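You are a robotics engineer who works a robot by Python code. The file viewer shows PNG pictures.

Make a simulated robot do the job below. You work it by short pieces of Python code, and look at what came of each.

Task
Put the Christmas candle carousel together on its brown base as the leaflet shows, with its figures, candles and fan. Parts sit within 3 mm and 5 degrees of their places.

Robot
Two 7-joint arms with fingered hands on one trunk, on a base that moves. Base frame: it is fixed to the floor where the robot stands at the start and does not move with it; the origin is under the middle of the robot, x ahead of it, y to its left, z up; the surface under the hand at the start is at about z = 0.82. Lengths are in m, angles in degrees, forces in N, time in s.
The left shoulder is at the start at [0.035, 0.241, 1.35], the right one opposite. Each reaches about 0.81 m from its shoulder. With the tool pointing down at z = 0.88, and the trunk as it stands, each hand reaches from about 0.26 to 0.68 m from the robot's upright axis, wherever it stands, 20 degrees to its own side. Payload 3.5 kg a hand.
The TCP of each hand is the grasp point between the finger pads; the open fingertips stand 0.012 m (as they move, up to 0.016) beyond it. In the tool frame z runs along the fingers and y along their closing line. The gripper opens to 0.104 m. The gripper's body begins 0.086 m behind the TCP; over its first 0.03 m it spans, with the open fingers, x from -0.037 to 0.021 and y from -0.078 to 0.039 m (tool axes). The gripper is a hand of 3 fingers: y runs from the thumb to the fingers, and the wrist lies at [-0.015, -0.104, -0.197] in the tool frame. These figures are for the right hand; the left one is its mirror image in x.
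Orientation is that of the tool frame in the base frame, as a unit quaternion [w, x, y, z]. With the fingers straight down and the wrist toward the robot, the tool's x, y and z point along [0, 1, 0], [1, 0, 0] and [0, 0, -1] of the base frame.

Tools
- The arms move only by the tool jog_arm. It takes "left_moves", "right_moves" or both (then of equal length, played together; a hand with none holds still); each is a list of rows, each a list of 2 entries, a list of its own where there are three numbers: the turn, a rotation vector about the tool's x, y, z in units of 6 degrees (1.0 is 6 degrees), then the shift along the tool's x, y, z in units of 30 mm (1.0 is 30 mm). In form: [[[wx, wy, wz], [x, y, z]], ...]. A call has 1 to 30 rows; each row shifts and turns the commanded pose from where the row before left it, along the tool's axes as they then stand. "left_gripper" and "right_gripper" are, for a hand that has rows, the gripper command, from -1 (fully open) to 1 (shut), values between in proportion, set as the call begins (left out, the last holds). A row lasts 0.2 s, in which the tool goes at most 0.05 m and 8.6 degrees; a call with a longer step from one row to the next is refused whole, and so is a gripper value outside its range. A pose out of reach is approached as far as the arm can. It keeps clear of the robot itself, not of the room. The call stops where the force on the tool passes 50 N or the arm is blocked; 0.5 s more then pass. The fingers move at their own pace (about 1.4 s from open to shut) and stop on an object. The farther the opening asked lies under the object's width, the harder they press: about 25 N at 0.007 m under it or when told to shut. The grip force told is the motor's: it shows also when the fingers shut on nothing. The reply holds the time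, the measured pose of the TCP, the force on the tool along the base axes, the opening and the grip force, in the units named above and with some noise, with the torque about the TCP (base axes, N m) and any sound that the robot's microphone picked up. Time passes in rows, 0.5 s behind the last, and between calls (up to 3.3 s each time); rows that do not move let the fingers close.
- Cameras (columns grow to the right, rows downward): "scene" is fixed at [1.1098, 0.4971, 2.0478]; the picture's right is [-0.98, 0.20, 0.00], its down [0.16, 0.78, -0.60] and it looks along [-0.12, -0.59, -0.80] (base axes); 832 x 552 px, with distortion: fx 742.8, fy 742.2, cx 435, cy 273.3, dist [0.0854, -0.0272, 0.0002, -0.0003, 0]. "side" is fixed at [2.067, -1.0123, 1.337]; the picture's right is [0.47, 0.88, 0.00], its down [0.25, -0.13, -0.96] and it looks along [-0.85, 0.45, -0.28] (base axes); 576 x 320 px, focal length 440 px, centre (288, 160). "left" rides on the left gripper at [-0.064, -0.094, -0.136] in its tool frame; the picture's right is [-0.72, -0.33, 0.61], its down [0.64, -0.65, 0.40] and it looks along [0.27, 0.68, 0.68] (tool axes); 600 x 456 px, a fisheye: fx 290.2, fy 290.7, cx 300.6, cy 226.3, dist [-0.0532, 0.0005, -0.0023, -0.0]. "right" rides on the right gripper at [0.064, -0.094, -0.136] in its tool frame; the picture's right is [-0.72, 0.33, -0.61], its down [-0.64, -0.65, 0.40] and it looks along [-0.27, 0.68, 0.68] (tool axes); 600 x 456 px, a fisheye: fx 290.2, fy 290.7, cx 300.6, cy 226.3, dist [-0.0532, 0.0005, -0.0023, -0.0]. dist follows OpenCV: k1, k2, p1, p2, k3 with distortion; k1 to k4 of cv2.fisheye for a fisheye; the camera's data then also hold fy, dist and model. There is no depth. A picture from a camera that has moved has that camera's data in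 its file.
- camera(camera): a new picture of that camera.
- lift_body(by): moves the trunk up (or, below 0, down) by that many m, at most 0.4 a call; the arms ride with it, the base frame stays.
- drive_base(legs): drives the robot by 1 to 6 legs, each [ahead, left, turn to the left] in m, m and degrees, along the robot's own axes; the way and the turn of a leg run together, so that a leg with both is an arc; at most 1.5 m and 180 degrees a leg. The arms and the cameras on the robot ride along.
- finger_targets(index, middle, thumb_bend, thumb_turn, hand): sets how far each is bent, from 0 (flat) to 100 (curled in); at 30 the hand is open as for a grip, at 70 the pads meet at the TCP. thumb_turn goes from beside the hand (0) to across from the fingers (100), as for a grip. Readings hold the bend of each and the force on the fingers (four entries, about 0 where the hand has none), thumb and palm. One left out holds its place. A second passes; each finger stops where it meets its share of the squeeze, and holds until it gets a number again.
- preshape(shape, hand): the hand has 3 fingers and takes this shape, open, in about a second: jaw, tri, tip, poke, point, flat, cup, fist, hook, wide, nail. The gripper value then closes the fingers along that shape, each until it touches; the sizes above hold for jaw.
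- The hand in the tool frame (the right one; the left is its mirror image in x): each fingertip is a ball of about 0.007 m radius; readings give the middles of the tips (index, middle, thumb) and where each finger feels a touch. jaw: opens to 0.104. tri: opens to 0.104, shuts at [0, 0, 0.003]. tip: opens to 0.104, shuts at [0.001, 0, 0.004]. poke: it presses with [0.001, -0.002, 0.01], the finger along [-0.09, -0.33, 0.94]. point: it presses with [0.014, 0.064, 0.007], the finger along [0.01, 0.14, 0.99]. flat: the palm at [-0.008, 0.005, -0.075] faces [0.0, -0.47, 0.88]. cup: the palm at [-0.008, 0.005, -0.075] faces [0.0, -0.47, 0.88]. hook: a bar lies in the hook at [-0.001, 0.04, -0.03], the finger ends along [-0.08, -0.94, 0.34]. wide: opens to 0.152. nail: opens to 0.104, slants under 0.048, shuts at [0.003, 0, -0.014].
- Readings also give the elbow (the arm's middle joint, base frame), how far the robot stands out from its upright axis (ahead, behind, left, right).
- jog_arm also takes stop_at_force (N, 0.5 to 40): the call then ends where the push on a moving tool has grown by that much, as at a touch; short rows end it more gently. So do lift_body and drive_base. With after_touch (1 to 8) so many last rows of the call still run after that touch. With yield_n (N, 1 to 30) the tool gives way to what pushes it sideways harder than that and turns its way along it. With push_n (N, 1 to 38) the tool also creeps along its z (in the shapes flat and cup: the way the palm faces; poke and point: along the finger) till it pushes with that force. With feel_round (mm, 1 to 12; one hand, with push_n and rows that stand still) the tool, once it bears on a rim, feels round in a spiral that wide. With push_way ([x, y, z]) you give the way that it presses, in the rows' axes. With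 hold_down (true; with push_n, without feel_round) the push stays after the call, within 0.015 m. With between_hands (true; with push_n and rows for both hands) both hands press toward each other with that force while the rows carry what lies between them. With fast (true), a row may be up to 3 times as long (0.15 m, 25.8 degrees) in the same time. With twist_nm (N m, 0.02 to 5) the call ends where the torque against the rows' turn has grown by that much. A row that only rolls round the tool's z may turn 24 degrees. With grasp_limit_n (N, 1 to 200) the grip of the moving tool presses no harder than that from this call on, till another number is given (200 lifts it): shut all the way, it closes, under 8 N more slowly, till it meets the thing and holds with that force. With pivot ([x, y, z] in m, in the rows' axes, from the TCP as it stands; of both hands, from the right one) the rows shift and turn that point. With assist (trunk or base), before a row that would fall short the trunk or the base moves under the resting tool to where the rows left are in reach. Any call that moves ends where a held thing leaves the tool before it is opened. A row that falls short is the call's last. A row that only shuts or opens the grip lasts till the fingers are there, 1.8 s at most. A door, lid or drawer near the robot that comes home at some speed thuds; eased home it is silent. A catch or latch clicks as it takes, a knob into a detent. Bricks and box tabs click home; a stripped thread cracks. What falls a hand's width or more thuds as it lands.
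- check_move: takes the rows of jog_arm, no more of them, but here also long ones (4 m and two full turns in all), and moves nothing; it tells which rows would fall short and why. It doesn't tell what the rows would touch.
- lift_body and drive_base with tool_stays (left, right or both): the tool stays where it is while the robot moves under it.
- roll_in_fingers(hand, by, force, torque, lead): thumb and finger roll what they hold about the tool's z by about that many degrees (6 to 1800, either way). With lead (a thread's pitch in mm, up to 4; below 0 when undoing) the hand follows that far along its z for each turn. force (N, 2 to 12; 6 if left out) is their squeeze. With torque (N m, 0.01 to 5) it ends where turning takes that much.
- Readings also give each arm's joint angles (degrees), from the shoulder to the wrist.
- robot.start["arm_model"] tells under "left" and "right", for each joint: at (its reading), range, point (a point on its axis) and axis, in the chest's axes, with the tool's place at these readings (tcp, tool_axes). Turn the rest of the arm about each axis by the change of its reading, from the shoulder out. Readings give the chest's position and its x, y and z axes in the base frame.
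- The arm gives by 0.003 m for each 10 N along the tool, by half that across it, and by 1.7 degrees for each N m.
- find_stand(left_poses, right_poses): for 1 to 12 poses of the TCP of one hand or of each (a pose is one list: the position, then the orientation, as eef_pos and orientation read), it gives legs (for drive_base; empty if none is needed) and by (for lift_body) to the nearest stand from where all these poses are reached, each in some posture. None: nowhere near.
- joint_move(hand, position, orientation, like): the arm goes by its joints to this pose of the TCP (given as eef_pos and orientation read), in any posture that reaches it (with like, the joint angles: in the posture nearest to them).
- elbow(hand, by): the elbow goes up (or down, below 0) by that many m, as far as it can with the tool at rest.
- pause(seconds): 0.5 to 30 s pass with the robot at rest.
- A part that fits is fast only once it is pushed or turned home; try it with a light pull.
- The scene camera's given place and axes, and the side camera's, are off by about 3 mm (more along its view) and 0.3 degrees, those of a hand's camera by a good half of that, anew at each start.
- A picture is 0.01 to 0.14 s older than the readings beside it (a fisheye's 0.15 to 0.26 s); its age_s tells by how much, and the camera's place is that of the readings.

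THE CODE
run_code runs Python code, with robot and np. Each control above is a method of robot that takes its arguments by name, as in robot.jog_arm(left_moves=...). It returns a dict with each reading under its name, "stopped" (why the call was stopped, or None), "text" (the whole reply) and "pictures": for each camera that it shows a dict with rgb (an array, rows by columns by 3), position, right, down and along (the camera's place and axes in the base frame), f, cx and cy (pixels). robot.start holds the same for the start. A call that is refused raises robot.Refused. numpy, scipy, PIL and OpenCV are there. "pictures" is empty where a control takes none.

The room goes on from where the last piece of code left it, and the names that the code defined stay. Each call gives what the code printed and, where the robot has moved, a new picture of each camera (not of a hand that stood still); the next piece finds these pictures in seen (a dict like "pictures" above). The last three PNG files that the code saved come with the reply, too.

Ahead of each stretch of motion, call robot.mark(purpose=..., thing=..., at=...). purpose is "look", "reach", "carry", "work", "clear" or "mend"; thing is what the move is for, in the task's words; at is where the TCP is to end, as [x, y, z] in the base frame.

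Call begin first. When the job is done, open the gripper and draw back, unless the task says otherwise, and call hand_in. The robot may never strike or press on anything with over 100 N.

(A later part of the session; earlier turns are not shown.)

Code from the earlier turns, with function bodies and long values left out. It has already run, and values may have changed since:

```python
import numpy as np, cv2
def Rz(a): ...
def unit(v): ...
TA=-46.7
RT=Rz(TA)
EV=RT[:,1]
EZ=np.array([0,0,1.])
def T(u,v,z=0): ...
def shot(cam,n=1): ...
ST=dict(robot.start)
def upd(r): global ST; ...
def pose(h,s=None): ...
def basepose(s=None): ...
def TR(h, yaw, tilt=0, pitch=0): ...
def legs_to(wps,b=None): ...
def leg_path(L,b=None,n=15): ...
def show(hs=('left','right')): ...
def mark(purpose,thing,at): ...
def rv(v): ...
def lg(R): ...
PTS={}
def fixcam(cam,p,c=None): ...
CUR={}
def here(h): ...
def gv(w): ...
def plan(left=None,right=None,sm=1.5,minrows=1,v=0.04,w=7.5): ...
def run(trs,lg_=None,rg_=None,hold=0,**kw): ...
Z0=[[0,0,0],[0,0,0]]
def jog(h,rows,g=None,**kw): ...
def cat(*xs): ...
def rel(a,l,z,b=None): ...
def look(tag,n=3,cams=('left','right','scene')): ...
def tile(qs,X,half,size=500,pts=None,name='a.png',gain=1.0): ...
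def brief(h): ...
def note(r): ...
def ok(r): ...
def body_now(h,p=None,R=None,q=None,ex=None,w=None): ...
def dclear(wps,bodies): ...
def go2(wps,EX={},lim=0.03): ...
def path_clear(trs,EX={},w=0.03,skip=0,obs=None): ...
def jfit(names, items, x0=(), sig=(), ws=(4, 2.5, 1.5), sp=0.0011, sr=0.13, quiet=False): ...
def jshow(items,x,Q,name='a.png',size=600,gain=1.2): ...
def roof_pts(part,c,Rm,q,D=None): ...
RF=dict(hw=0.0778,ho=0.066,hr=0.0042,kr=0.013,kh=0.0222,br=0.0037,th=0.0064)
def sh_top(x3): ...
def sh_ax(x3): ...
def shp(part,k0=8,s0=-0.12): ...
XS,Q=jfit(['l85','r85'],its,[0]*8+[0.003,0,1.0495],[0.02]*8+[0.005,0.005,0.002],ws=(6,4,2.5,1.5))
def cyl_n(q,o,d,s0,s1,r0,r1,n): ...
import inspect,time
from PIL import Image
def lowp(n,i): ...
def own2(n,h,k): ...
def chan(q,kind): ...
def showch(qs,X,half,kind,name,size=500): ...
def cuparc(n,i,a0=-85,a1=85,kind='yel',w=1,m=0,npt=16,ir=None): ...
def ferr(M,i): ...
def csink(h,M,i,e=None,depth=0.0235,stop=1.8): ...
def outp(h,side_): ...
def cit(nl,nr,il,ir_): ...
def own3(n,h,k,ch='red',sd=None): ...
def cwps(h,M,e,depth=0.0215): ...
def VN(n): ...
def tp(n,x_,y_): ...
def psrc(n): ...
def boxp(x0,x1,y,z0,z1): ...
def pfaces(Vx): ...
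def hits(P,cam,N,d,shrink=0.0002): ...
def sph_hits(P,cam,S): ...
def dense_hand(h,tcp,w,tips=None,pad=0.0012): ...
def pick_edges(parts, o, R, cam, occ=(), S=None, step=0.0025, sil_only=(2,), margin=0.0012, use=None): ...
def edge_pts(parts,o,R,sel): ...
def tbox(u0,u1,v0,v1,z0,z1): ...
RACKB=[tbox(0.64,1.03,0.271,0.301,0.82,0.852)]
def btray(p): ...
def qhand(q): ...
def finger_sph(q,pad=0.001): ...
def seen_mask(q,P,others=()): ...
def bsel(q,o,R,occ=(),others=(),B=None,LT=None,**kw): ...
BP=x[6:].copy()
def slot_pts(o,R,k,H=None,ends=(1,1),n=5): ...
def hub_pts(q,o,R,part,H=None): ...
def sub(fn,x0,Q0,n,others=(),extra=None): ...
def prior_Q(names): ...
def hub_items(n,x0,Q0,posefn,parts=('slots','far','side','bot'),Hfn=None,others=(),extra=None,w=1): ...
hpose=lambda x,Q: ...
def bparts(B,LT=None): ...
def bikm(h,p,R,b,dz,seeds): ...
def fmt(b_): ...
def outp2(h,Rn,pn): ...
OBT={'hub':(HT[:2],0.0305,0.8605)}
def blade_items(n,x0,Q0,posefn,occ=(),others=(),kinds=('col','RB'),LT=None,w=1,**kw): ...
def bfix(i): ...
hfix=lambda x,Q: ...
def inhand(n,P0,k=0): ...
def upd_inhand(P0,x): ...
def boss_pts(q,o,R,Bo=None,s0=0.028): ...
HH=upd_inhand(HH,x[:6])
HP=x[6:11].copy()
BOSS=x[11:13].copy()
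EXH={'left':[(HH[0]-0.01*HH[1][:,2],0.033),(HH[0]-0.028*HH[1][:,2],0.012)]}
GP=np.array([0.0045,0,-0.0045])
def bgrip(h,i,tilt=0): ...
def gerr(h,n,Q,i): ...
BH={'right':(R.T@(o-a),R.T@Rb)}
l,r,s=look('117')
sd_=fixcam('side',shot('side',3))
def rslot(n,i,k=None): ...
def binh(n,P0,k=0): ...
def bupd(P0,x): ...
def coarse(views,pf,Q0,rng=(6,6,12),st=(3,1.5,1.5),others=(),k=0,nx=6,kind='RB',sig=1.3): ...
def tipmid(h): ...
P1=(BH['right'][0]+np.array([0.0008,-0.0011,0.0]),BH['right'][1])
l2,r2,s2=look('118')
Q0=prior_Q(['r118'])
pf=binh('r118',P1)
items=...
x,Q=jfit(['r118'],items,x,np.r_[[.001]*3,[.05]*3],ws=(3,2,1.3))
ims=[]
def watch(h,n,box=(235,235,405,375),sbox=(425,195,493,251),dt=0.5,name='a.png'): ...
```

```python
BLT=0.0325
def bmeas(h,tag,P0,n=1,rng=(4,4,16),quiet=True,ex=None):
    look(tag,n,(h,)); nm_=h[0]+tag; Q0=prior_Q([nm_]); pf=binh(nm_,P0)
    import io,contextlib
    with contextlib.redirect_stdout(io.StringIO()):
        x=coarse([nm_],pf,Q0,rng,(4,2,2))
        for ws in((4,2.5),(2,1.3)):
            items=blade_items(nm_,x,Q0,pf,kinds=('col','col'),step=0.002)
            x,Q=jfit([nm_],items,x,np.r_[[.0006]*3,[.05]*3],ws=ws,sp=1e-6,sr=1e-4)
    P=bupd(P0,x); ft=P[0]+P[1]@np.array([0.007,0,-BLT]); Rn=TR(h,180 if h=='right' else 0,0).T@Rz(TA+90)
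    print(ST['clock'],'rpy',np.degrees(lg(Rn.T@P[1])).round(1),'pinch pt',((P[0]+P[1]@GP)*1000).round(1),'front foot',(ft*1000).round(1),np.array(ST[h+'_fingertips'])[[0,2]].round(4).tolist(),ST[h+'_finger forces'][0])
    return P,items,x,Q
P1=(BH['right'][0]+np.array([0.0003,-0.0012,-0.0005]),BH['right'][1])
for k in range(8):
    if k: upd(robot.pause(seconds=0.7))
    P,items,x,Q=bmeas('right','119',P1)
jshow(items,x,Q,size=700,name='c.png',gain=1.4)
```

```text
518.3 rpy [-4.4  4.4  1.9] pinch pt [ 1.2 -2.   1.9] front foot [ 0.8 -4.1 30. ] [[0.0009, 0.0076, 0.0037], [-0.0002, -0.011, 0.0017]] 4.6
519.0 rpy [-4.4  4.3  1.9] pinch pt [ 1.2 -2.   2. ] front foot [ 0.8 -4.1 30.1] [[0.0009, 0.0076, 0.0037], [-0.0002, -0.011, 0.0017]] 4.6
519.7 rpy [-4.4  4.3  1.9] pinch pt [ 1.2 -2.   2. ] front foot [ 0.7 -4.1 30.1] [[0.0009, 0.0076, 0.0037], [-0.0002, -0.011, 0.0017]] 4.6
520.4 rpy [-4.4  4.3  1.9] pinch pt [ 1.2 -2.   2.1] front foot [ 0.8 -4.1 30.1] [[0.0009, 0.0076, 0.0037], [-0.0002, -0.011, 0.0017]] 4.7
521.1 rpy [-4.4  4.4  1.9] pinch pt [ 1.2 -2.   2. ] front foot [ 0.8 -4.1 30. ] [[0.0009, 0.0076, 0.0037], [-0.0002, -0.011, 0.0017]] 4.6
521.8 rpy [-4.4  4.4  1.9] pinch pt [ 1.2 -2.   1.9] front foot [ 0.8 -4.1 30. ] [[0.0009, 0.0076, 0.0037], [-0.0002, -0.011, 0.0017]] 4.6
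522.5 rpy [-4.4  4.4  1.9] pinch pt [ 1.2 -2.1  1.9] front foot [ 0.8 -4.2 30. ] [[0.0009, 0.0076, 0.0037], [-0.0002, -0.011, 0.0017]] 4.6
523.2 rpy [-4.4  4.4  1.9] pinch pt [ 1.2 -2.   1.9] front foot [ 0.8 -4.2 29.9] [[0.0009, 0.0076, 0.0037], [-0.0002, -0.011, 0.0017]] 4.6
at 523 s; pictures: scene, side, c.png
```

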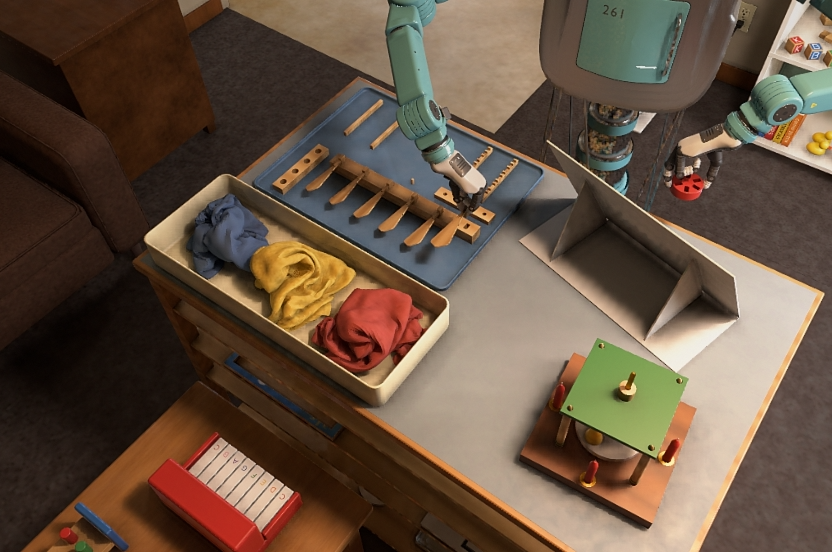

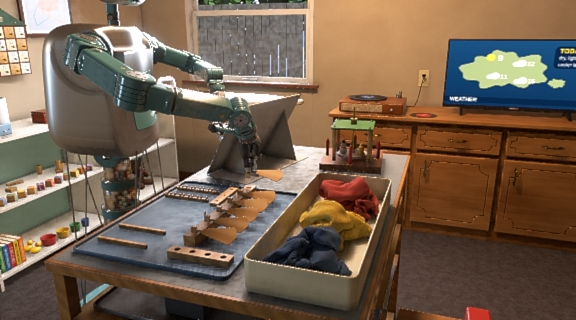

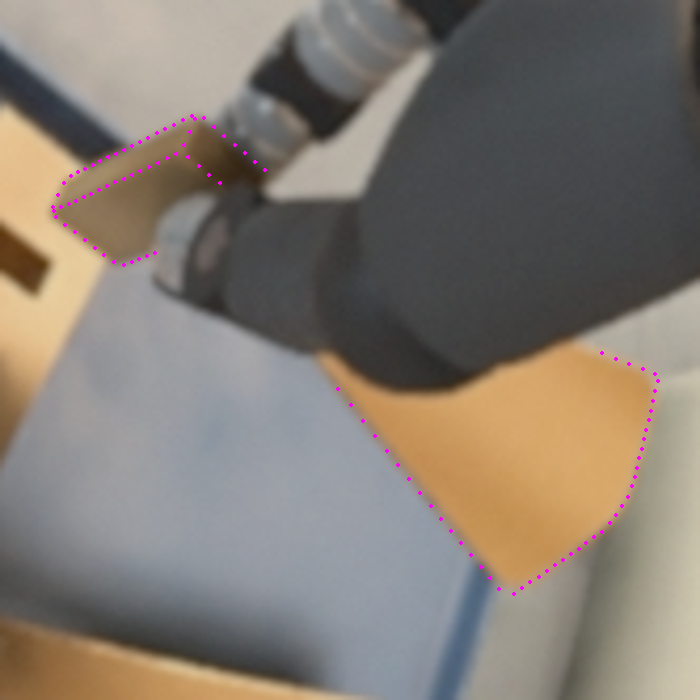

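```python
BH['right']=P
def blade_ex(h):
    o,R=BH[h]; e=np.array([0,np.cos(BP[12]),np.sin(BP[12])])
    c=[((0,0,-0.008),0.009),((0,0,-0.025),0.009),((0.02,0,-0.009),0.007),((0.04,0,-0.009),0.011)]+[(np.array([X,0,-0.009])+s_*e,r_) for X,hw,r_ in((0.06,0.008,0.009),(0.08,0.013,0.009),(0.1,0.018,0.009)) for s_ in(-hw,0,hw)]+[((0.11,0,-0.009),0.007)]
    return [(o+R@np.array(c_),r_) for c_,r_ in c]
EXH['right']=blade_ex('right')
b=basepose(); p,R=here('right'); Rc=TR('right',b[2]+55,0); pc=rel(0.40,-0.19,0.96)
trs=plan(right=[(p+0.02*EZ-0.03*EV,R,0.02),(pc,Rc,0.03)],sm=1.5)
path_clear(trs,EXH,0.005,obs={k:v for k,v in OBT.items() if k not in('hub','tab5')})
def raised(S,dz): S=S.copy(); S[:,2]+=dz; return S
B={'left':raised(body_now('left',ex=EXH['left']),0.19),'right':raised(body_now('right',pc,Rc,None,EXH['right']),0.19)}
for w_ in ([(-0.2,-0.36,90),(-0.30,0.533,0)],[(-0.15,-0.36,85),(-0.30,0.533,0)],[(-0.22,-0.34,75),(-0.30,0.533,0)]):
    P_=np.array(leg_path(legs_to(w_),None,25)); print(w_,dclear(w_,B),P_[:,0].min().round(2),P_[:,1].min().round(2))
for dz in(0.06,0.11,0.16):
    o=[fmt(bikm('left',PTS['b0']*[1,1,0]+z_*EZ,TR('left',-42,-10),(-0.30,0.533,0),dz,[ST['left_joint angles']])) for z_ in(1.06,1.10)]
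    o+=[fmt(bikm('right',PTS['b0']*[1,1,0]+z_*EZ+0.024*Rz(TA+th)[:,0],TR('right',th+90,t_),(-0.30,0.533,0),dz,[ST['right_joint angles']])) for th in(-24.5,-84.5) for z_,t_ in((1.075,0),(1.10,8))]
    print(dz,o)
```

```text
right ik 0.0000 margin 22 j4 [ 73  65 -89 122  69 -42   5] tab4:52 tab4:54 tab4:63 tab4:66 tab4:57 tab4:56 tab4:65 tab4:71
hands 0.288
[(-0.2, -0.36, 90), (-0.3, 0.533, 0)] {'base': 0.029, 'rleaf': 0.034} -0.44 -0.36
[(-0.15, -0.36, 85), (-0.3, 0.533, 0)] {'base': 0.029, 'rleaf': 0.037} -0.41 -0.37
[(-0.22, -0.34, 75), (-0.3, 0.533, 0)] {'base': 0.029, 'rleaf': 0.037} -0.41 -0.37
0.06 ['39/2', '40/2', '43/2', '42/2', '33/6', '36/6']
0.11 ['38/2', '39/2', '40/2', '39/2', '38/2', '41/2']
0.16 ['35/2', '37/2', '36/2', '35/2', '35/2', '39/2']
at 523 s; pictures: none, as the robot has not moved
```

```python
mark('carry','blade',pc)
r_=run(trs); ok(r_)
mark('carry','hub',PTS['b0']*[1,1,0]+1.085*EZ)
r_=upd(robot.lift_body(by=0.195)); CUR.clear(); note(r_); ok(r_); show()
go2([(-0.17,-0.38,85),(-0.30,0.533,0)],EXH); show(); brief('left'); brief('right')
l,r,s=look('120')
P,items,x,Q=bmeas('right','120b',BH['right'])
```

```text
right miss mm [1.  0.7 0.4] deg [-0.1  0.2  0.1]
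t 527.9 stop None base [  0.601  -0.279 106.2  ] chest z 1.4661
left [0.318  0.0178 1.1556] y [ 0.86   0.51  -0.006] z [-0.092  0.145 -0.985] w 0.0559 g 11.8 F [-1.   1.  -0.4] q [ 40  62 -56 124  72 -55 -26]
right [0.6722 0.1592 1.1534] y [-0.947  0.321  0.006] z [-0.005  0.003 -1.   ] w 0.0038 g 4.8 F [ 0.1  0.4 -0.3] q [ 51  61 -65 117  71 -52  -4]
{'base': 0.029, 'rleaf': 0.04}
{'cut short': 'leg 2'}
base [-0.315  0.527  0.7  ]
t 537.2 stop None base [-0.315  0.527  0.7  ] chest z 1.4668
left [0.0452 0.7215 1.1563] y [ 0.262 -0.965 -0.005] z [ 0.165  0.05  -0.985] w 0.0551 g 12.2 F [-0.3  0.6 -0.7] q [ 40  62 -56 125  72 -55 -26]
right [0.0878 0.3418 1.1558] y [0.562 0.827 0.006] z [ 0.004  0.004 -1.   ] w 0.0026 g 4.7 F [0.3 0.1 0. ] q [ 51  61 -65 117  71 -52  -4]
left w 0.0551 g 12.2 ff [11.4, 0.1, 0.0, 0.1, 11.5, 0.0] tips [[-0.0009, 0.0349, 0.0042], [0.0088, -0.0029, -0.0583], [-0.0004, -0.0345, 0.0028]] touch [[-0.0011, 0.031, 0.0034], None, [-0.0009, -0.0295, 0.0026]] F [-0.3  0.6 -0.7]
right w 0.0026 g 4.7 ff [4.7, 0.1, 0.0, 0.1, 4.7, 0.0] tips [[0.0009, 0.0076, 0.0037], [-0.0084, -0.0027, -0.0575], [0.0002, -0.0111, 0.0027]] touch [[0.0012, 0.0033, 0.0037], None, [0.0004, -0.0048, 0.0034]] F [0.3 0.1 0. ]
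537.2 rpy [-3.8  6.   2. ] pinch pt [ 1.2 -2.1  2. ] front foot [ 1.6 -3.9 30. ] [[0.0009, 0.0076, 0.0037], [0.0002, -0.0111, 0.0027]] 4.7
at 537 s; pictures: scene, right, left, side
```

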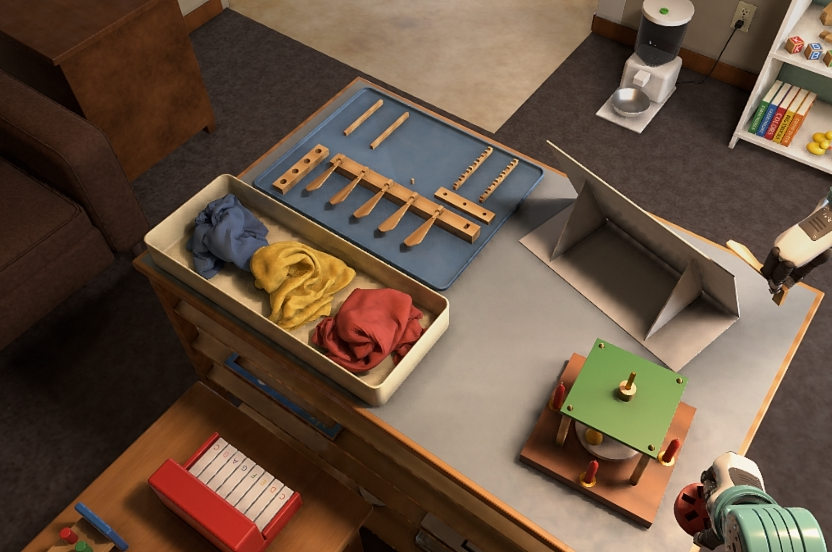

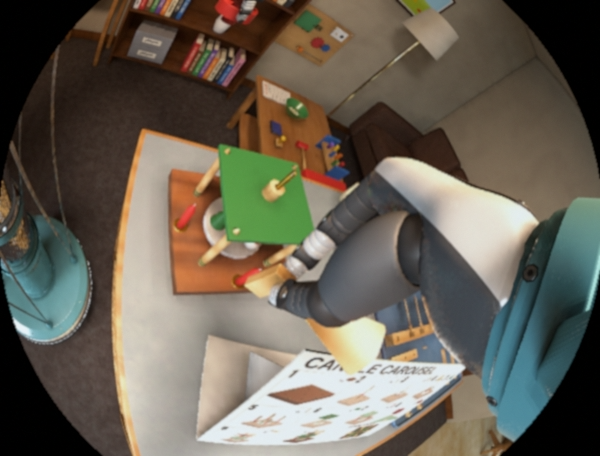

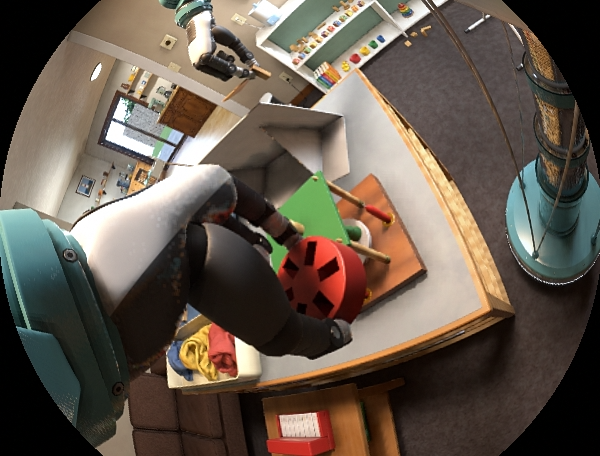

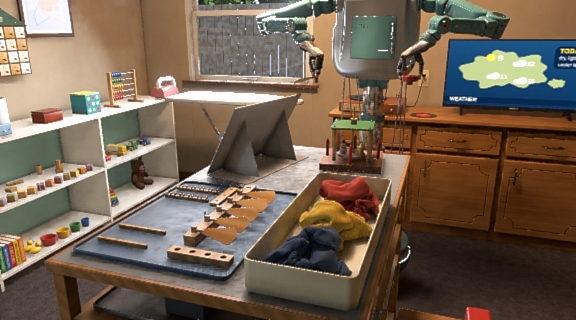

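```python
BH['right']=P
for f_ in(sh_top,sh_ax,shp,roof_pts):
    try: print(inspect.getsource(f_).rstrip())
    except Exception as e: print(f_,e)
print(XS,RF)
```

```text
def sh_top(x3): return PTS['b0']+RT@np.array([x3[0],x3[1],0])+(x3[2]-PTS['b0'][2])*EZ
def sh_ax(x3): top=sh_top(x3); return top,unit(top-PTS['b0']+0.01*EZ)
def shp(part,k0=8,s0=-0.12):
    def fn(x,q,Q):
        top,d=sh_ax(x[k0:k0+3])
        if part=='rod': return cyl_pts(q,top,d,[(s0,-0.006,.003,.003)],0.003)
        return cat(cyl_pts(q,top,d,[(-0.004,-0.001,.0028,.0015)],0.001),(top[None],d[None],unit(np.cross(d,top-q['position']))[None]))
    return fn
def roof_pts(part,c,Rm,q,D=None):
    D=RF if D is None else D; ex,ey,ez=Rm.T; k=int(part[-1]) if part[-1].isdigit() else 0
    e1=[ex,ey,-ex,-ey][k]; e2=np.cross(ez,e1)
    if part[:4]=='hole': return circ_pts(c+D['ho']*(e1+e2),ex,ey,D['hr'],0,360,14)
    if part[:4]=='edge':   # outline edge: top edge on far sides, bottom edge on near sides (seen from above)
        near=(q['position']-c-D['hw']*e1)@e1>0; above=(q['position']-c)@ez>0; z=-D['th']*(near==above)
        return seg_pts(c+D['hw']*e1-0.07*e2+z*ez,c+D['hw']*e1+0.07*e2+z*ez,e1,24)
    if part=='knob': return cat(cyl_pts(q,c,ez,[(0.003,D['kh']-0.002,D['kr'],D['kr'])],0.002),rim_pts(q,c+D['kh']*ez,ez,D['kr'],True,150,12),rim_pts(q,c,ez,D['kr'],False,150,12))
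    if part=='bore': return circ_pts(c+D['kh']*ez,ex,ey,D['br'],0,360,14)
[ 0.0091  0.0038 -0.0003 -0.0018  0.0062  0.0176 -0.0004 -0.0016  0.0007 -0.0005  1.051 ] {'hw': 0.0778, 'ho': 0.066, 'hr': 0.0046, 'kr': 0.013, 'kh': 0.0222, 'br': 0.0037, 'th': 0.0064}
at 537 s; pictures: none, as the robot has not moved
```

```python
def rpose(x): return T(*x[:3]),Rz(TA+np.degrees(x[3]))
def roof_it(n,x0,Q0,pf,edges=(0,1,2,3),knob=True,others=(),extra=None,w=1):
    out=[]
    for p_ in ['edge%d'%k for k in edges]+(['knob'] if knob else []):
        f2,k=sub(lambda x,q,Q,p_=p_:roof_pts(p_,*pf(x),q),x0,Q0,n,others,extra)
        if k>3: out.append((n,'GR' if p_!='knob' else 'RG',f2,0,w))
    return out
def shaft_it(n,x0,Q0,sf,s0=-0.04,s1=-0.005,tip=True,others=(),extra=None,w=1):
    out=[]
    def rod(x,q,Q): top,d=sh_ax(sf(x)); return cyl_n(q,top,d,s0,s1,0.003,0.003,12)
    def tp(x,q,Q):
        top,d=sh_ax(sf(x)); return cat(cyl_n(q,top,d,-0.003,-0.001,0.0026,0.0015,2),(top[None],d[None],unit(np.cross(d,top-q['position']))[None]))
    for fn in [rod]+([tp] if tip else []):
        f2,k=sub(fn,x0,Q0,n,others,extra)
        if k>1: out.append((n,'col',f2,0,w))
    return out
def hub_occ(o,R):
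    t=np.radians(np.arange(0,360,20)); ring=np.c_[np.cos(t),np.sin(t)]
    return [pfaces(o+np.vstack([np.c_[ring*r_,np.full(18,z_)] for z_ in zs])@R.T) for r_,zs in((HP[0],(-HP[1],0)),(BOSS[0],(-BOSS[1],-HP[1])))]
def occ_fn(occ): 
    return lambda q,P:~np.any([hits(P,q['position'],N,d,-0.001) for N,d,_ in occ],axis=0)
def blade_occ(o,R): return [pfaces(o+p_@R.T) for p_ in bparts(BP)]
sd_=fixcam('side',shot('side',3))
Q0=prior_Q(['l120','r120']); x0=np.r_[0.2036,0.5327,0.982,np.radians(5.53),XS[8:],np.zeros(6)]; pf=inhand('l120',HH,7)
oc=occ_fn(hub_occ(*pf(x0,Q0))+blade_occ(*binh('r120',BH['right'])(np.zeros(6),Q0)))
items=[]
for v_,w_ in(('r120',1),('l120',1),(s,0.7),(sd_,0.4)):
    items+=roof_it(v_,x0,Q0,rpose,extra=oc,w=w_,knob=v_ is not sd_,edges=(0,1,2,3) if v_ is not sd_ else ())+shaft_it(v_,x0,Q0,lambda x:x[4:7],extra=oc,w=w_)
items+=[cuparc('r120',2,-70,70),cuparc('r120',3,-70,70),cuparc('l120',2,-70,70),cuparc('l120',1,-40,60)]
hi=hub_items('l120',x0,Q0,pf,('slots','far','side','bot')); hi[0]=('l120','col',)+hi[0][2:]
x,Q=jfit(['l120','r120'],items+hi,x0,np.r_[.001,.001,.001,.01,.001,.001,.001,[.0007]*3,[.02]*3],ws=(4,2.5,1.5))
print('roof',x[:3],np.degrees(x[3]),'shaft',x[4:7],'hub',x[7:10],np.degrees(x[10:]))
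jshow(items+hi,x,Q,size=500,name='c.png')
```

```text
jfit ['18/18', '24/24', '24/24', '17/17', '41/42', '13/24', '3/5', '3/10', '23/24', '15/15', '7/7', '24/24', '24/24', '24/24', '24/24', '39/42', '24/24', '2/5', '17/24', '3/5', '16/16', '15/16', '15/16', '8/16', '69/69', '11/11', '3/5', '10/14']
  l120 [ 1.4  1.5 -0.8] [ 0.18 -0.15 -0.05] sd [0.6 0.7 0.7]
  r120 [ 1.1  1.5 -1.3] [ 0.1   0.03 -0.06] sd [0.4 0.5 0.7]
  x [ 0.2033  0.5323  0.9824  0.0945  0.0006 -0.0014  1.0503 -0.0007 -0.0002 -0.     -0.0126  0.0126 -0.0071] sd [0.0001 0.0002 0.0003 0.0021 0.0003 0.0004 0.0009 0.0001 0.0002 0.0003 0.0066 0.0047 0.0038]
roof [0.2033 0.5323 0.9824] 5.415700672516767 shaft [ 0.0006 -0.0014  1.0503] hub [-0.0007 -0.0002 -0.    ] [-0.7219  0.7202 -0.4085]
at 537 s; pictures: c.png
```

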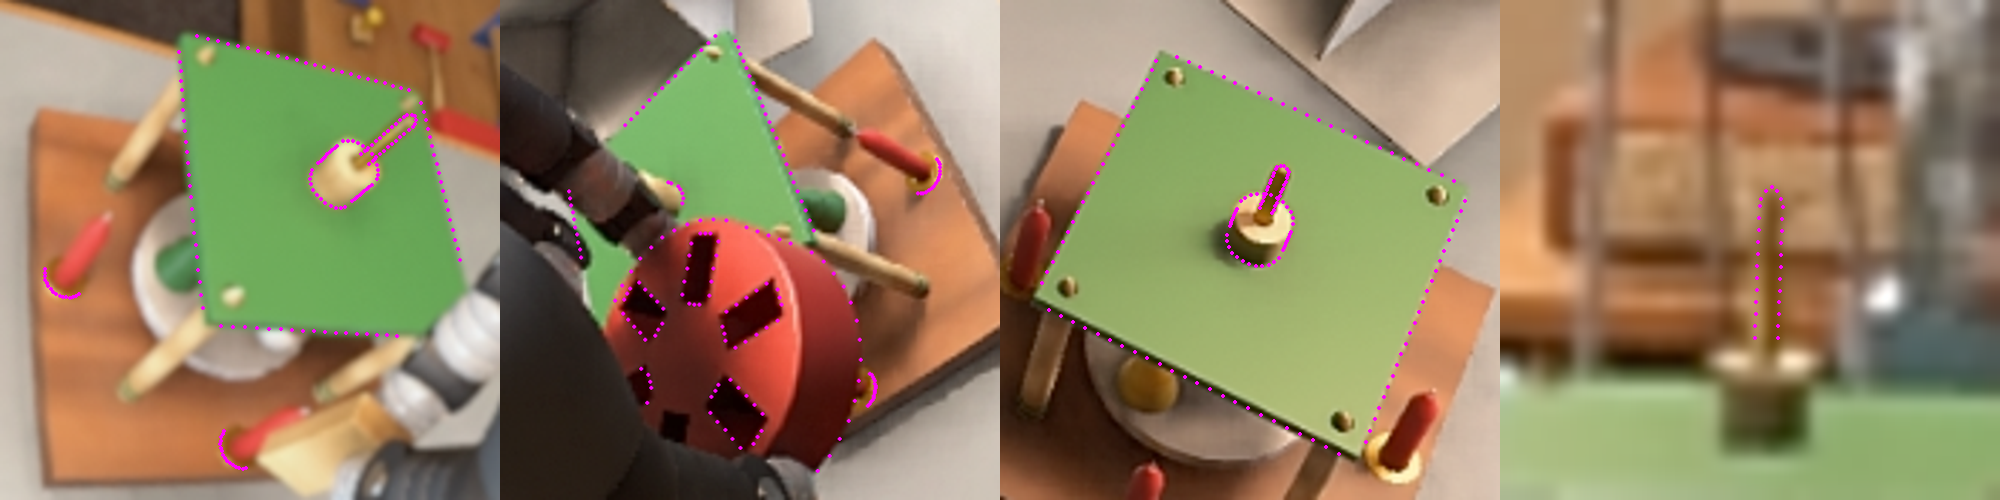

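```python
RFP=x[:4].copy(); SH=np.array([0.0006,-0.0011,1.0505]); HH=upd_inhand(HH,x[7:13]); rfix=lambda x:rpose(RFP)
CUR['left']=Q['l120']['tcp']; CUR['right']=Q['r120']['tcp']
def tcp_for(P,o,Rw): R=Rw@P[1].T; return o-R@P[0],R
cands=[(abs(((np.degrees(np.arctan2(*(tcp_for(HH,0*EZ,Rz(TA+35.5+60*k))[1][:,1]@RT)[[1,0]]))+45+180)%360)-180),k) for k in range(6)]; k=min(cands)[1]; RHW=Rz(TA+35.5+60*k); print(cands)
top=sh_top(SH); pf_,Rf=tcp_for(HH,top+(BOSS[1]+0.005)*EZ,RHW); p,R=here('left')
Rr=TR('right',63,3); pr_=T(0.185,0.388,1.08)
trs=plan(left=[(pf_+0.035*EZ+0.2*(p-pf_)*[1,1,0],Rf,0.035),(pf_+0.012*EZ,Rf,0.018),(pf_,Rf,0.006)],right=[(pr_,Rr)],sm=1.2)
EXH['right']=blade_ex('right'); path_clear(trs,EXH,0.056)
print((Rf[:,1]@RT).round(3))
```

```text
[(np.float64(63.06696729768612), 0), (np.float64(123.06696729768612), 1), (np.float64(176.93303270231388), 2), (np.float64(116.93303270231388), 3), (np.float64(56.93303270231388), 4), (np.float64(3.066967297686091), 5)]
left ik 0.0000 margin 20 j4 [ 49  10 -63  79  28 -62  13] roof:184 roof:173 bp3:149 bp3:128 bp3:112 shaft:84 shaft:56 shaft:37 shaft:24 shaft:14 shaft:7 shaft:1 shaft:0
right ik 0.0000 margin 28 j4 [ 54  36 -67  77  84 -52 -33] leaf:38 leaf:34 leaf:26 leaf:19 leaf:14 leaf:12 leaf:13 leaf:19 leaf:26 leaf:35 leaf:41 leaf:44 leaf:45
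hands 0.049
[ 0.744 -0.668 -0.002]
at 537 s; pictures: none, as the robot has not moved
```

```python
trs=plan(left=[(pf_+0.035*EZ+0.2*(p-pf_)*[1,1,0],Rf,0.035),(pf_+0.012*EZ,Rf,0.018),(pf_,Rf,0.006)],right=[(T(0.15,0.385,1.15),Rr),(pr_,Rr)],sm=1.2)
path_clear(trs,EXH,0.056)
r_=run(trs,hold=2); ok(r_); brief('left'); brief('right')
l,r,s=look('121'); sd_=fixcam('side',shot('side',3))
def hub_meas(nl,nr,s,sd_=None,shaft=True):
    Q0=prior_Q([nl,nr]); x0=np.r_[SH,np.zeros(6)]; pf=inhand(nl,HH,3)
    ob=blade_occ(*binh(nr,BH['right'])(np.zeros(6),Q0)); oc=occ_fn(hub_occ(*pf(x0,Q0))+ob); ot=[Q0[nl],Q0[nr]]; items=[]
    for v_,w_ in((nr,1),(nl,1),(s,0.6)):
        items+=roof_it(v_,x0,Q0,rfix,extra=oc,w=w_,others=ot)
        if shaft: items+=shaft_it(v_,x0,Q0,lambda x:x[:3],extra=oc,w=w_,others=ot,tip=False)
    hi=hub_items(nl,x0,Q0,pf,('slots','far','side','bot')); hi[0]=(nl,'col',)+hi[0][2:]
    hi+=hub_items(nr,x0,Q0,pf,('far','side','bot'),others=ot)+[(nr,'RG',lambda x,q,Q:boss_pts(q,*pf(x,Q),s0=0.031),0)]
    x,Q=jfit([nl,nr],items+hi,x0,np.r_[.0005,.0005,.0003,[.0005]*3,[.015]*3],ws=(4,2.5,1.5))
    o_,R_=pf(x,Q); e=o_-BOSS[1]*R_[:,2]-sh_top(x[:3]); print('boss-tip mm',(e@RT*1000).round(1),'lean',np.degrees(R_[:,2]@RT)[:2].round(1),'yaw',np.degrees(np.arctan2(*(R_[:,0]@RT)[[1,0]])).round(1))
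    return x,Q,items,hi,e
x,Q,items,hi,e=hub_meas('l121','r121',s)
jshow(items+hi,x,Q,size=650,name='c.png'); tile([r,sd_],top,0.045,600,name='a.png',gain=1.3)
```

```text
left ik 0.0000 margin 20 j4 [ 49  10 -63  79  28 -62  13] roof:184 roof:173 bp3:149 bp3:128 bp3:112 shaft:84 shaft:56 shaft:37 shaft:24 shaft:14 shaft:7 shaft:1 shaft:0
right ik 0.0000 margin 28 j4 [ 54  36 -67  77  84 -52 -33] leaf:38 leaf:36 leaf:34 leaf:35 leaf:39 leaf:45 leaf:50 leaf:46 leaf:44 leaf:45 leaf:49 leaf:46 leaf:45
hands 0.049
left miss mm [-1.4  0.6  1.1] deg [-0.2 -0.2 -0.1]
right miss mm [-1.  -0.5  0.7] deg [-0.2 -0.   0.1]
left w 0.0553 g 12.0 ff [11.4, 0.1, 0.1, 0.0, 11.4, 0.0] tips [[-0.0009, 0.0349, 0.0042], [0.0088, -0.0029, -0.0583], [-0.0004, -0.0345, 0.0028]] touch [[-0.0009, 0.0312, 0.0041], None, [-0.0013, -0.0299, 0.0029]] F [-0.2 -0.4 -0.7]
right w 0.0026 g 5.6 ff [4.7, 0.0, 0.1, 0.0, 4.7, 0.2] tips [[0.0009, 0.0076, 0.0037], [-0.0084, -0.0027, -0.0575], [0.0002, -0.0111, 0.0027]] touch [[0.002, 0.0027, 0.0039], None, [0.0002, -0.0052, 0.0026]] F [ 0.4 -0.2 -0.5]
jfit ['15/15', '18/19', '22/24', '18/18', '40/42', '23/24', '24/24', '24/24', '23/24', '33/42', '6/12', '24/24', '24/24', '24/24', '8/8', '37/38', '8/8', '66/70', '11/11', '5/5', '8/14', '21/24', '1/6', '7/18', '5/17']
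  l121 [-0.3 -1.2 -0.8] [-0.09  0.11  0.01] sd [0.2 0.2 0.2]
  r121 [-0.2 -0.5  0.4] [ 0.23 -0.1   0.03] sd [0.3 0.3 0.4]
  x [ 0.0004 -0.0018  1.0505 -0.0001 -0.0002 -0.     -0.0133  0.001   0.0009] sd [0.0002 0.0002 0.0003 0.0001 0.0002 0.0002 0.0048 0.004  0.0036]
boss-tip mm [-1.3 -0.8  5. ] lean [-0.1  0.9] yaw -24.5
tile r121 (np.int64(242), np.int64(106)) 6.667
tile None (np.int64(343), np.int64(95)) 27.273
at 540 s; pictures: scene, right, left, side, c.png, a.png
```

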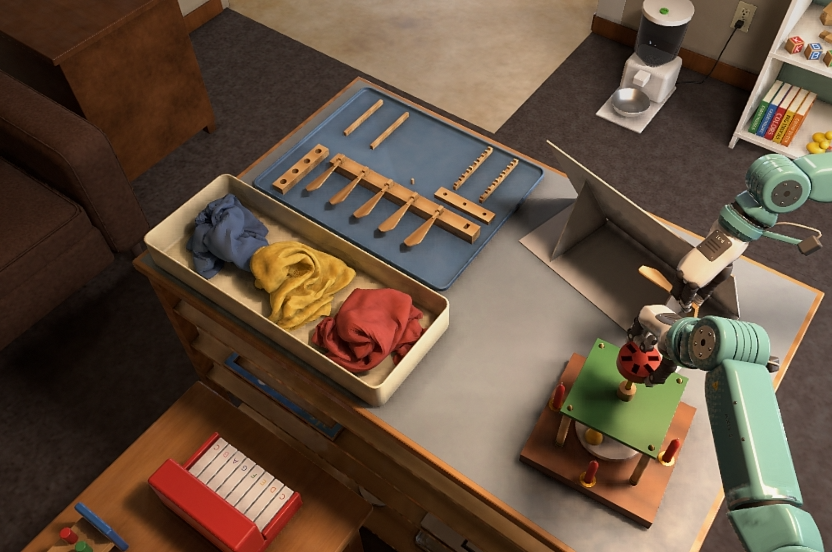

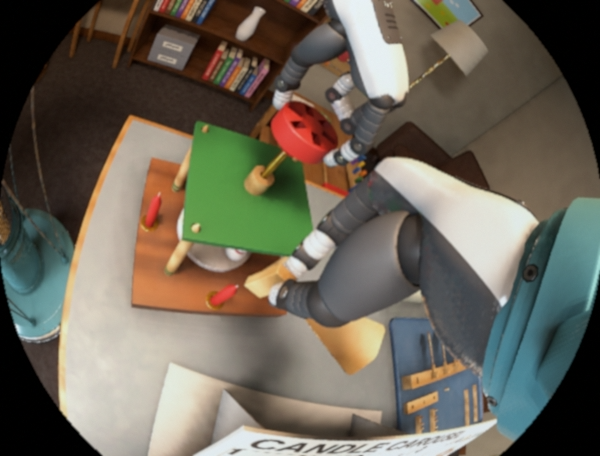

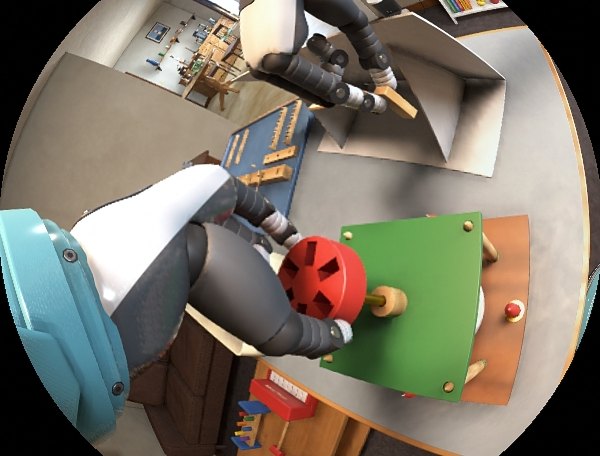

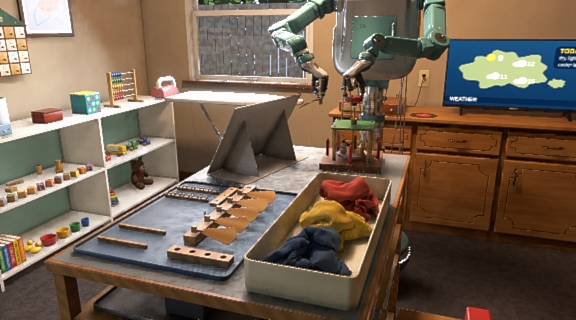

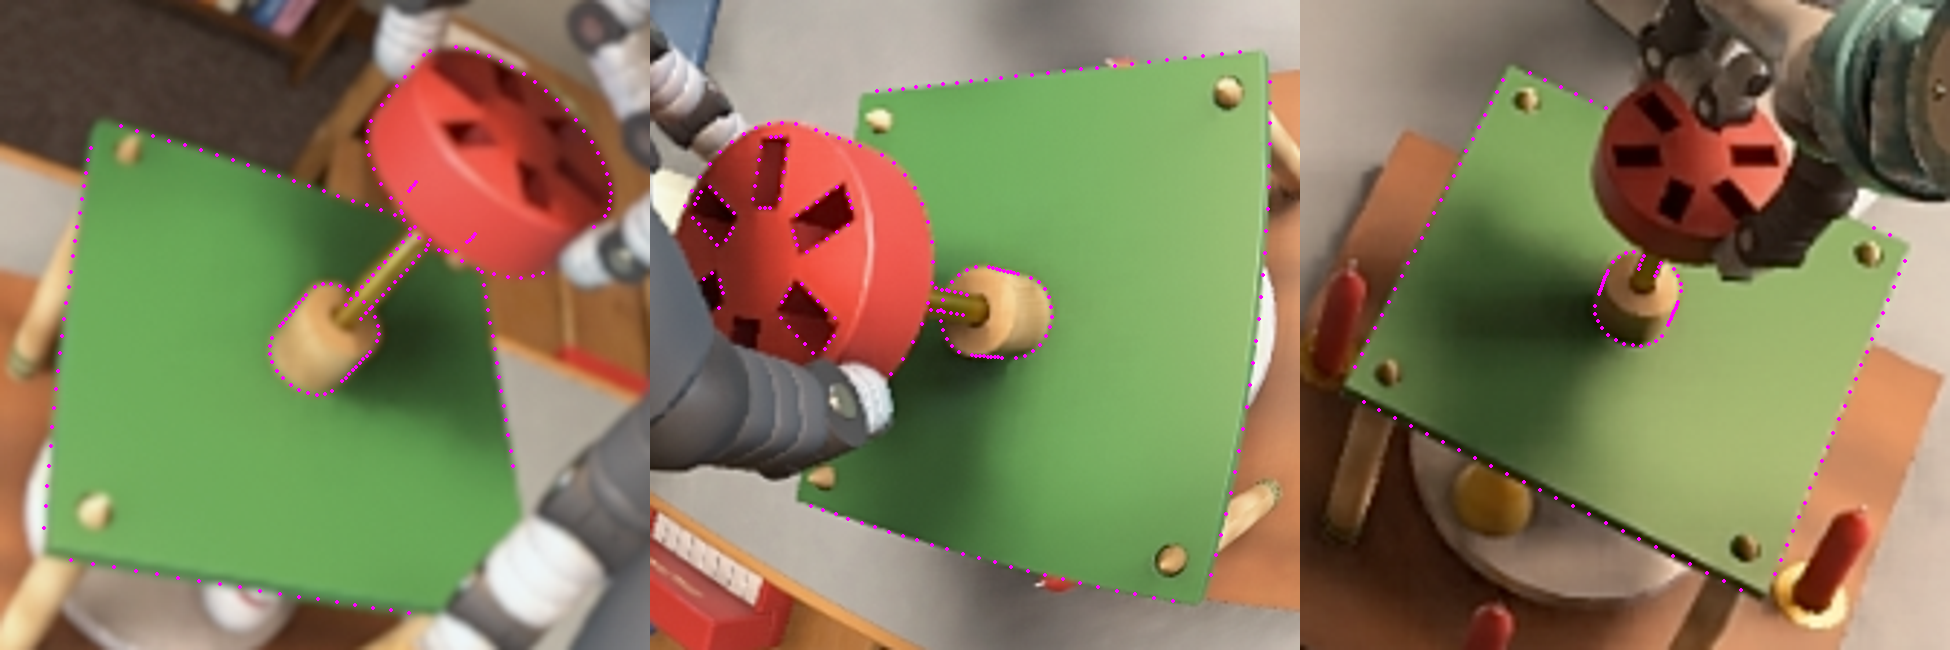

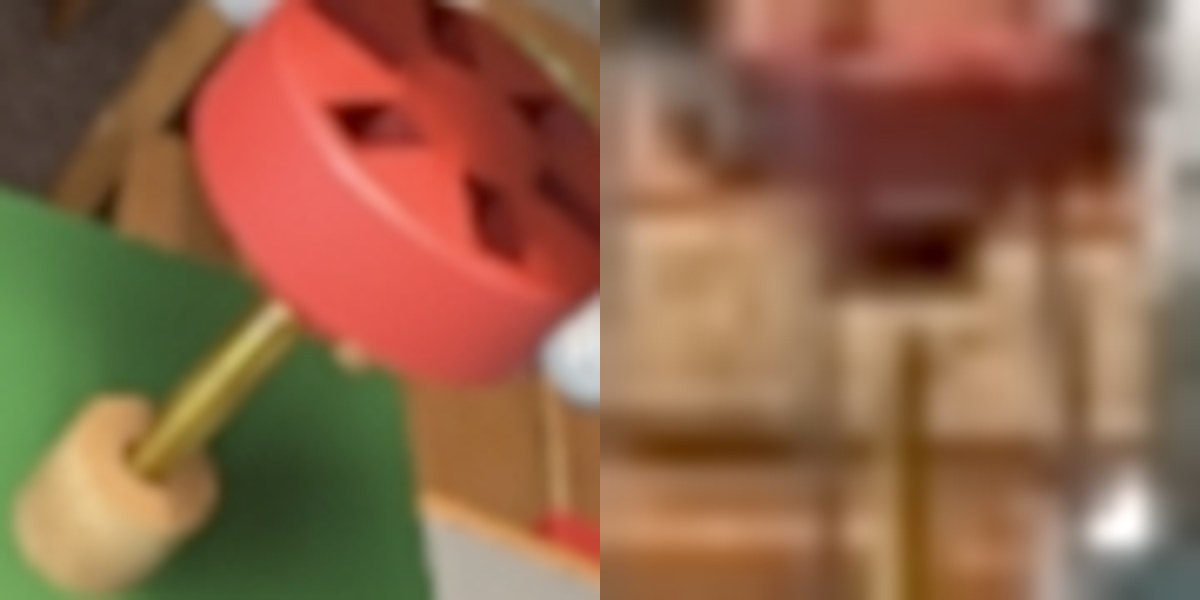

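```python
SH=x[:3].copy(); HH=upd_inhand(HH,x[3:9]); top=sh_top(SH); CUR['left']=Q['l121']['tcp']; P0=pose('left')[0]
wp=lambda dz,v,off=0:(*tcp_for(HH,top+(BOSS[1]+dz)*EZ+off*(PTS['b0']-top)*[1,1,0],RHW),v)
trs=plan(left=[wp(0.0015,0.0015),wp(-0.005,0.0016),wp(-0.034,0.0035,0.7)],sm=0.7)
mark('carry','hub',trs['left'][-1][0])
r_=run(trs,hold=1,stop_at_force=2); brief('left'); print('moved',((pose('left')[0]-P0)@RT*1000).round(1))
l,r,s=look('122'); sd_=fixcam('side',shot('side',3))
x,Q,items,hi,e=hub_meas('l122','r122',s)
tile([l,r,sd_],top,0.05,600,name='a.png',gain=1.3)
```

```text
left miss mm [0.4 0.7 5.9] deg [0.2 0.3 0. ]
STOPPED stopped in row 17 (left hand): the force on the tool changed by as much as was asked; the 
left w 0.0551 g 12.1 ff [11.7, 0.1, 0.0, 0.0, 12.0, 0.0] tips [[-0.0009, 0.0349, 0.0042], [0.0088, -0.0029, -0.0583], [-0.0004, -0.0345, 0.0028]] touch [[-0.0001, 0.0313, 0.0044], None, [-0.001, -0.0299, 0.0036]] F [-0.5 -0.9  0.7]
moved [  1.6   0.7 -34.2]
jfit ['8/8', '12/13', '19/24', '17/18', '32/34', '24/24', '22/24', '24/24', '18/26', '21/24', '24/24', '22/22', '6/6', '17/19', '68/70', '11/11', '1/5', '11/14', '8/23', '4/6', '6/18', '1/17']
  l122 [-0.4 -0.7 -1.2] [0.05 0.14 0.03] sd [0.2 0.2 0.2]
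  r122 [-0.2  0.3 -0.2] [ 0.24 -0.18  0.01] sd [0.3 0.3 0.5]
  x [ 0.0004 -0.0018  1.0505  0.0001  0.0001 -0.     -0.0063  0.0001  0.0029] sd [0.0005 0.0005 0.0003 0.0001 0.0002 0.0002 0.0053 0.0041 0.0037]
boss-tip mm [ -0.2   0.5 -29.5] lean [0.4 0. ] yaw -24.4
tile l122 (np.int64(238), np.int64(206)) 3.846
tile r122 (np.int64(236), np.int64(101)) 6.0
tile None (np.int64(341), np.int64(93)) 23.077
at 544 s; pictures: scene, left, side, a.png
```

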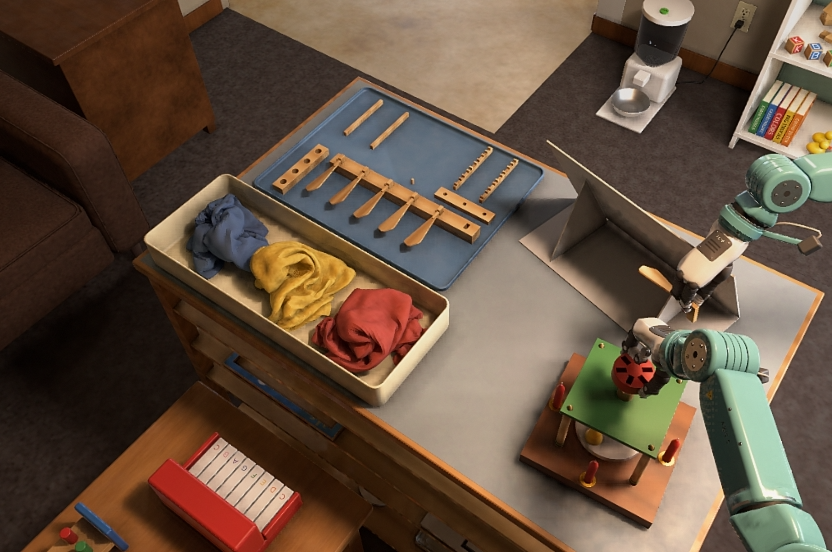

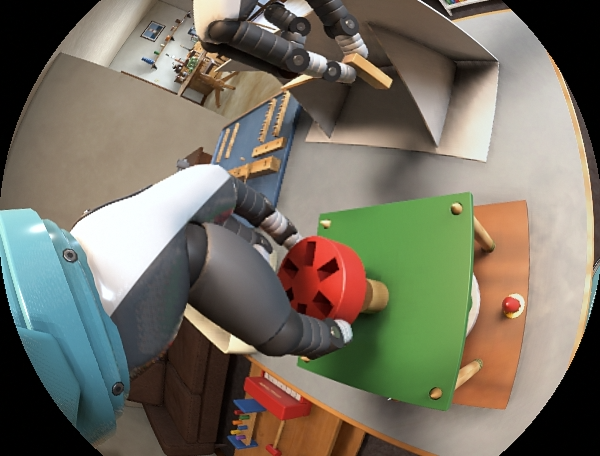

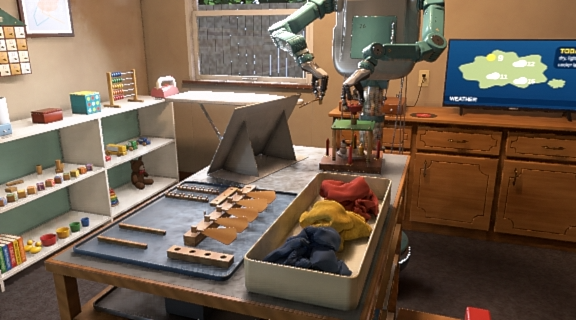

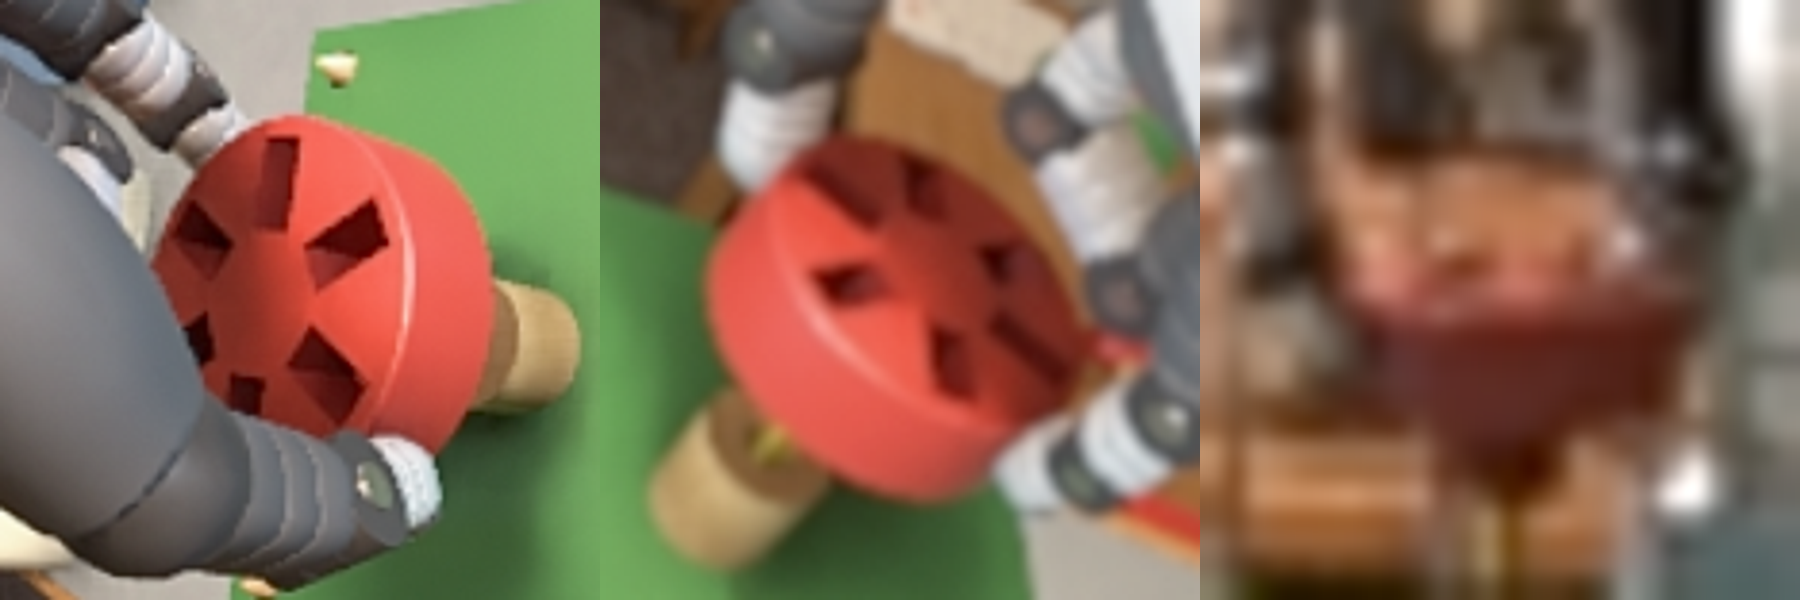

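```python
P0=pose('left')[0]; p,R=here('left')
mark('work','hub',p-0.002*EZ)
r_=run(plan(left=[(p-0.003*EZ,R,0.0009)],sm=0.3),hold=2,stop_at_force=5); brief('left'); print('moved',((pose('left')[0]-P0)@RT*1000).round(1))
mark('clear','hub',T(0.2,0.665,1.07))
r_=jog('left',[Z0],gv(0.074)); brief('left')
l,r,s=look('123')
def hpose6(x,Q=None,k=0): return T(*x[k:k+3]),RT@rv(np.r_[x[k+3:k+5],0])@Rz(np.degrees(x[k+5]))
HW=np.r_[0.2040,0.5315,1.057,0,0,np.radians(35.5)]
def hub_world(nl,nr,s,x0):
    Q0=prior_Q([nl,nr]); ot=[Q0[nl],Q0[nr]]; oc=occ_fn(hub_occ(*hpose6(x0))); items=[];hi=[]
    for v_,w_ in((nr,1),(nl,1),(s,0.6)): items+=roof_it(v_,x0,Q0,rfix,extra=oc,w=w_,others=ot)
    for v_ in(nl,nr):
        h_=hub_items(v_,x0,Q0,hpose6,('slots','far','side','bot'),others=ot); hi+=[(it[0],'col' if it[1]=='-R' else 'RG')+it[2:] for it in h_]
    x,Q=jfit([nl,nr],items+hi,x0,np.r_[.001,.001,.001,.02,.02,.05],ws=(4,2.5,1.5)); print('hub',x[:3].round(4),np.degrees(x[3:]).round(1)); return x,Q,items,hi
x,Q,items,hi=hub_world('l123','r123',s,HW)
jshow(hi,x,Q,size=650,name='c.png')
```

```text
left miss mm [-0.   0.3  2.7] deg [-0. -0.  0.]
left w 0.0545 g 12.0 ff [11.8, 0.1, 0.0, 0.0, 12.0, 0.0] tips [[0.0007, 0.0357, 0.0041], [0.0088, -0.0029, -0.0583], [0.0001, -0.0355, 0.0031]] touch [[-0.0007, 0.0306, 0.0048], None, [-0.0001, -0.0299, 0.0032]] F [-0.1  0.4  3.4]
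moved [ 0.2 -0.4 -0.5]
left w 0.0739 g 0.0 ff [0.1, 0.0, 0.0, 0.0, 0.0, 0.0] tips [[0.0004, 0.0439, 0.0036], [0.0099, -0.0034, -0.0483], [0.0005, -0.0453, 0.0027]] touch None F [ 0.2 -0.   1.2]
jfit ['8/8', '12/13', '19/24', '18/18', '32/32', '19/19', '22/24', '24/24', '20/24', '22/24', '23/24', '21/21', '5/5', '17/17', '69/77', '11/11', '2/5', '16/17', '87/96', '12/26', '6/10', '18/18']
  l123 [ 0.1 -0.4 -1.4] [0.02 0.07 0.03] sd [0.1 0.1 0.2]
  r123 [-0.3  0.3 -0.8] [ 0.14 -0.15  0.1 ] sd [0.3 0.3 0.4]
  x [ 0.2037  0.5321  1.0579 -0.0051  0.0082  0.6212] sd [0.0002 0.0002 0.0002 0.0042 0.0038 0.0034]
hub [0.2037 0.5321 1.0579] [-0.3  0.5 35.6]
at 547 s; pictures: scene, left, side, c.png
```

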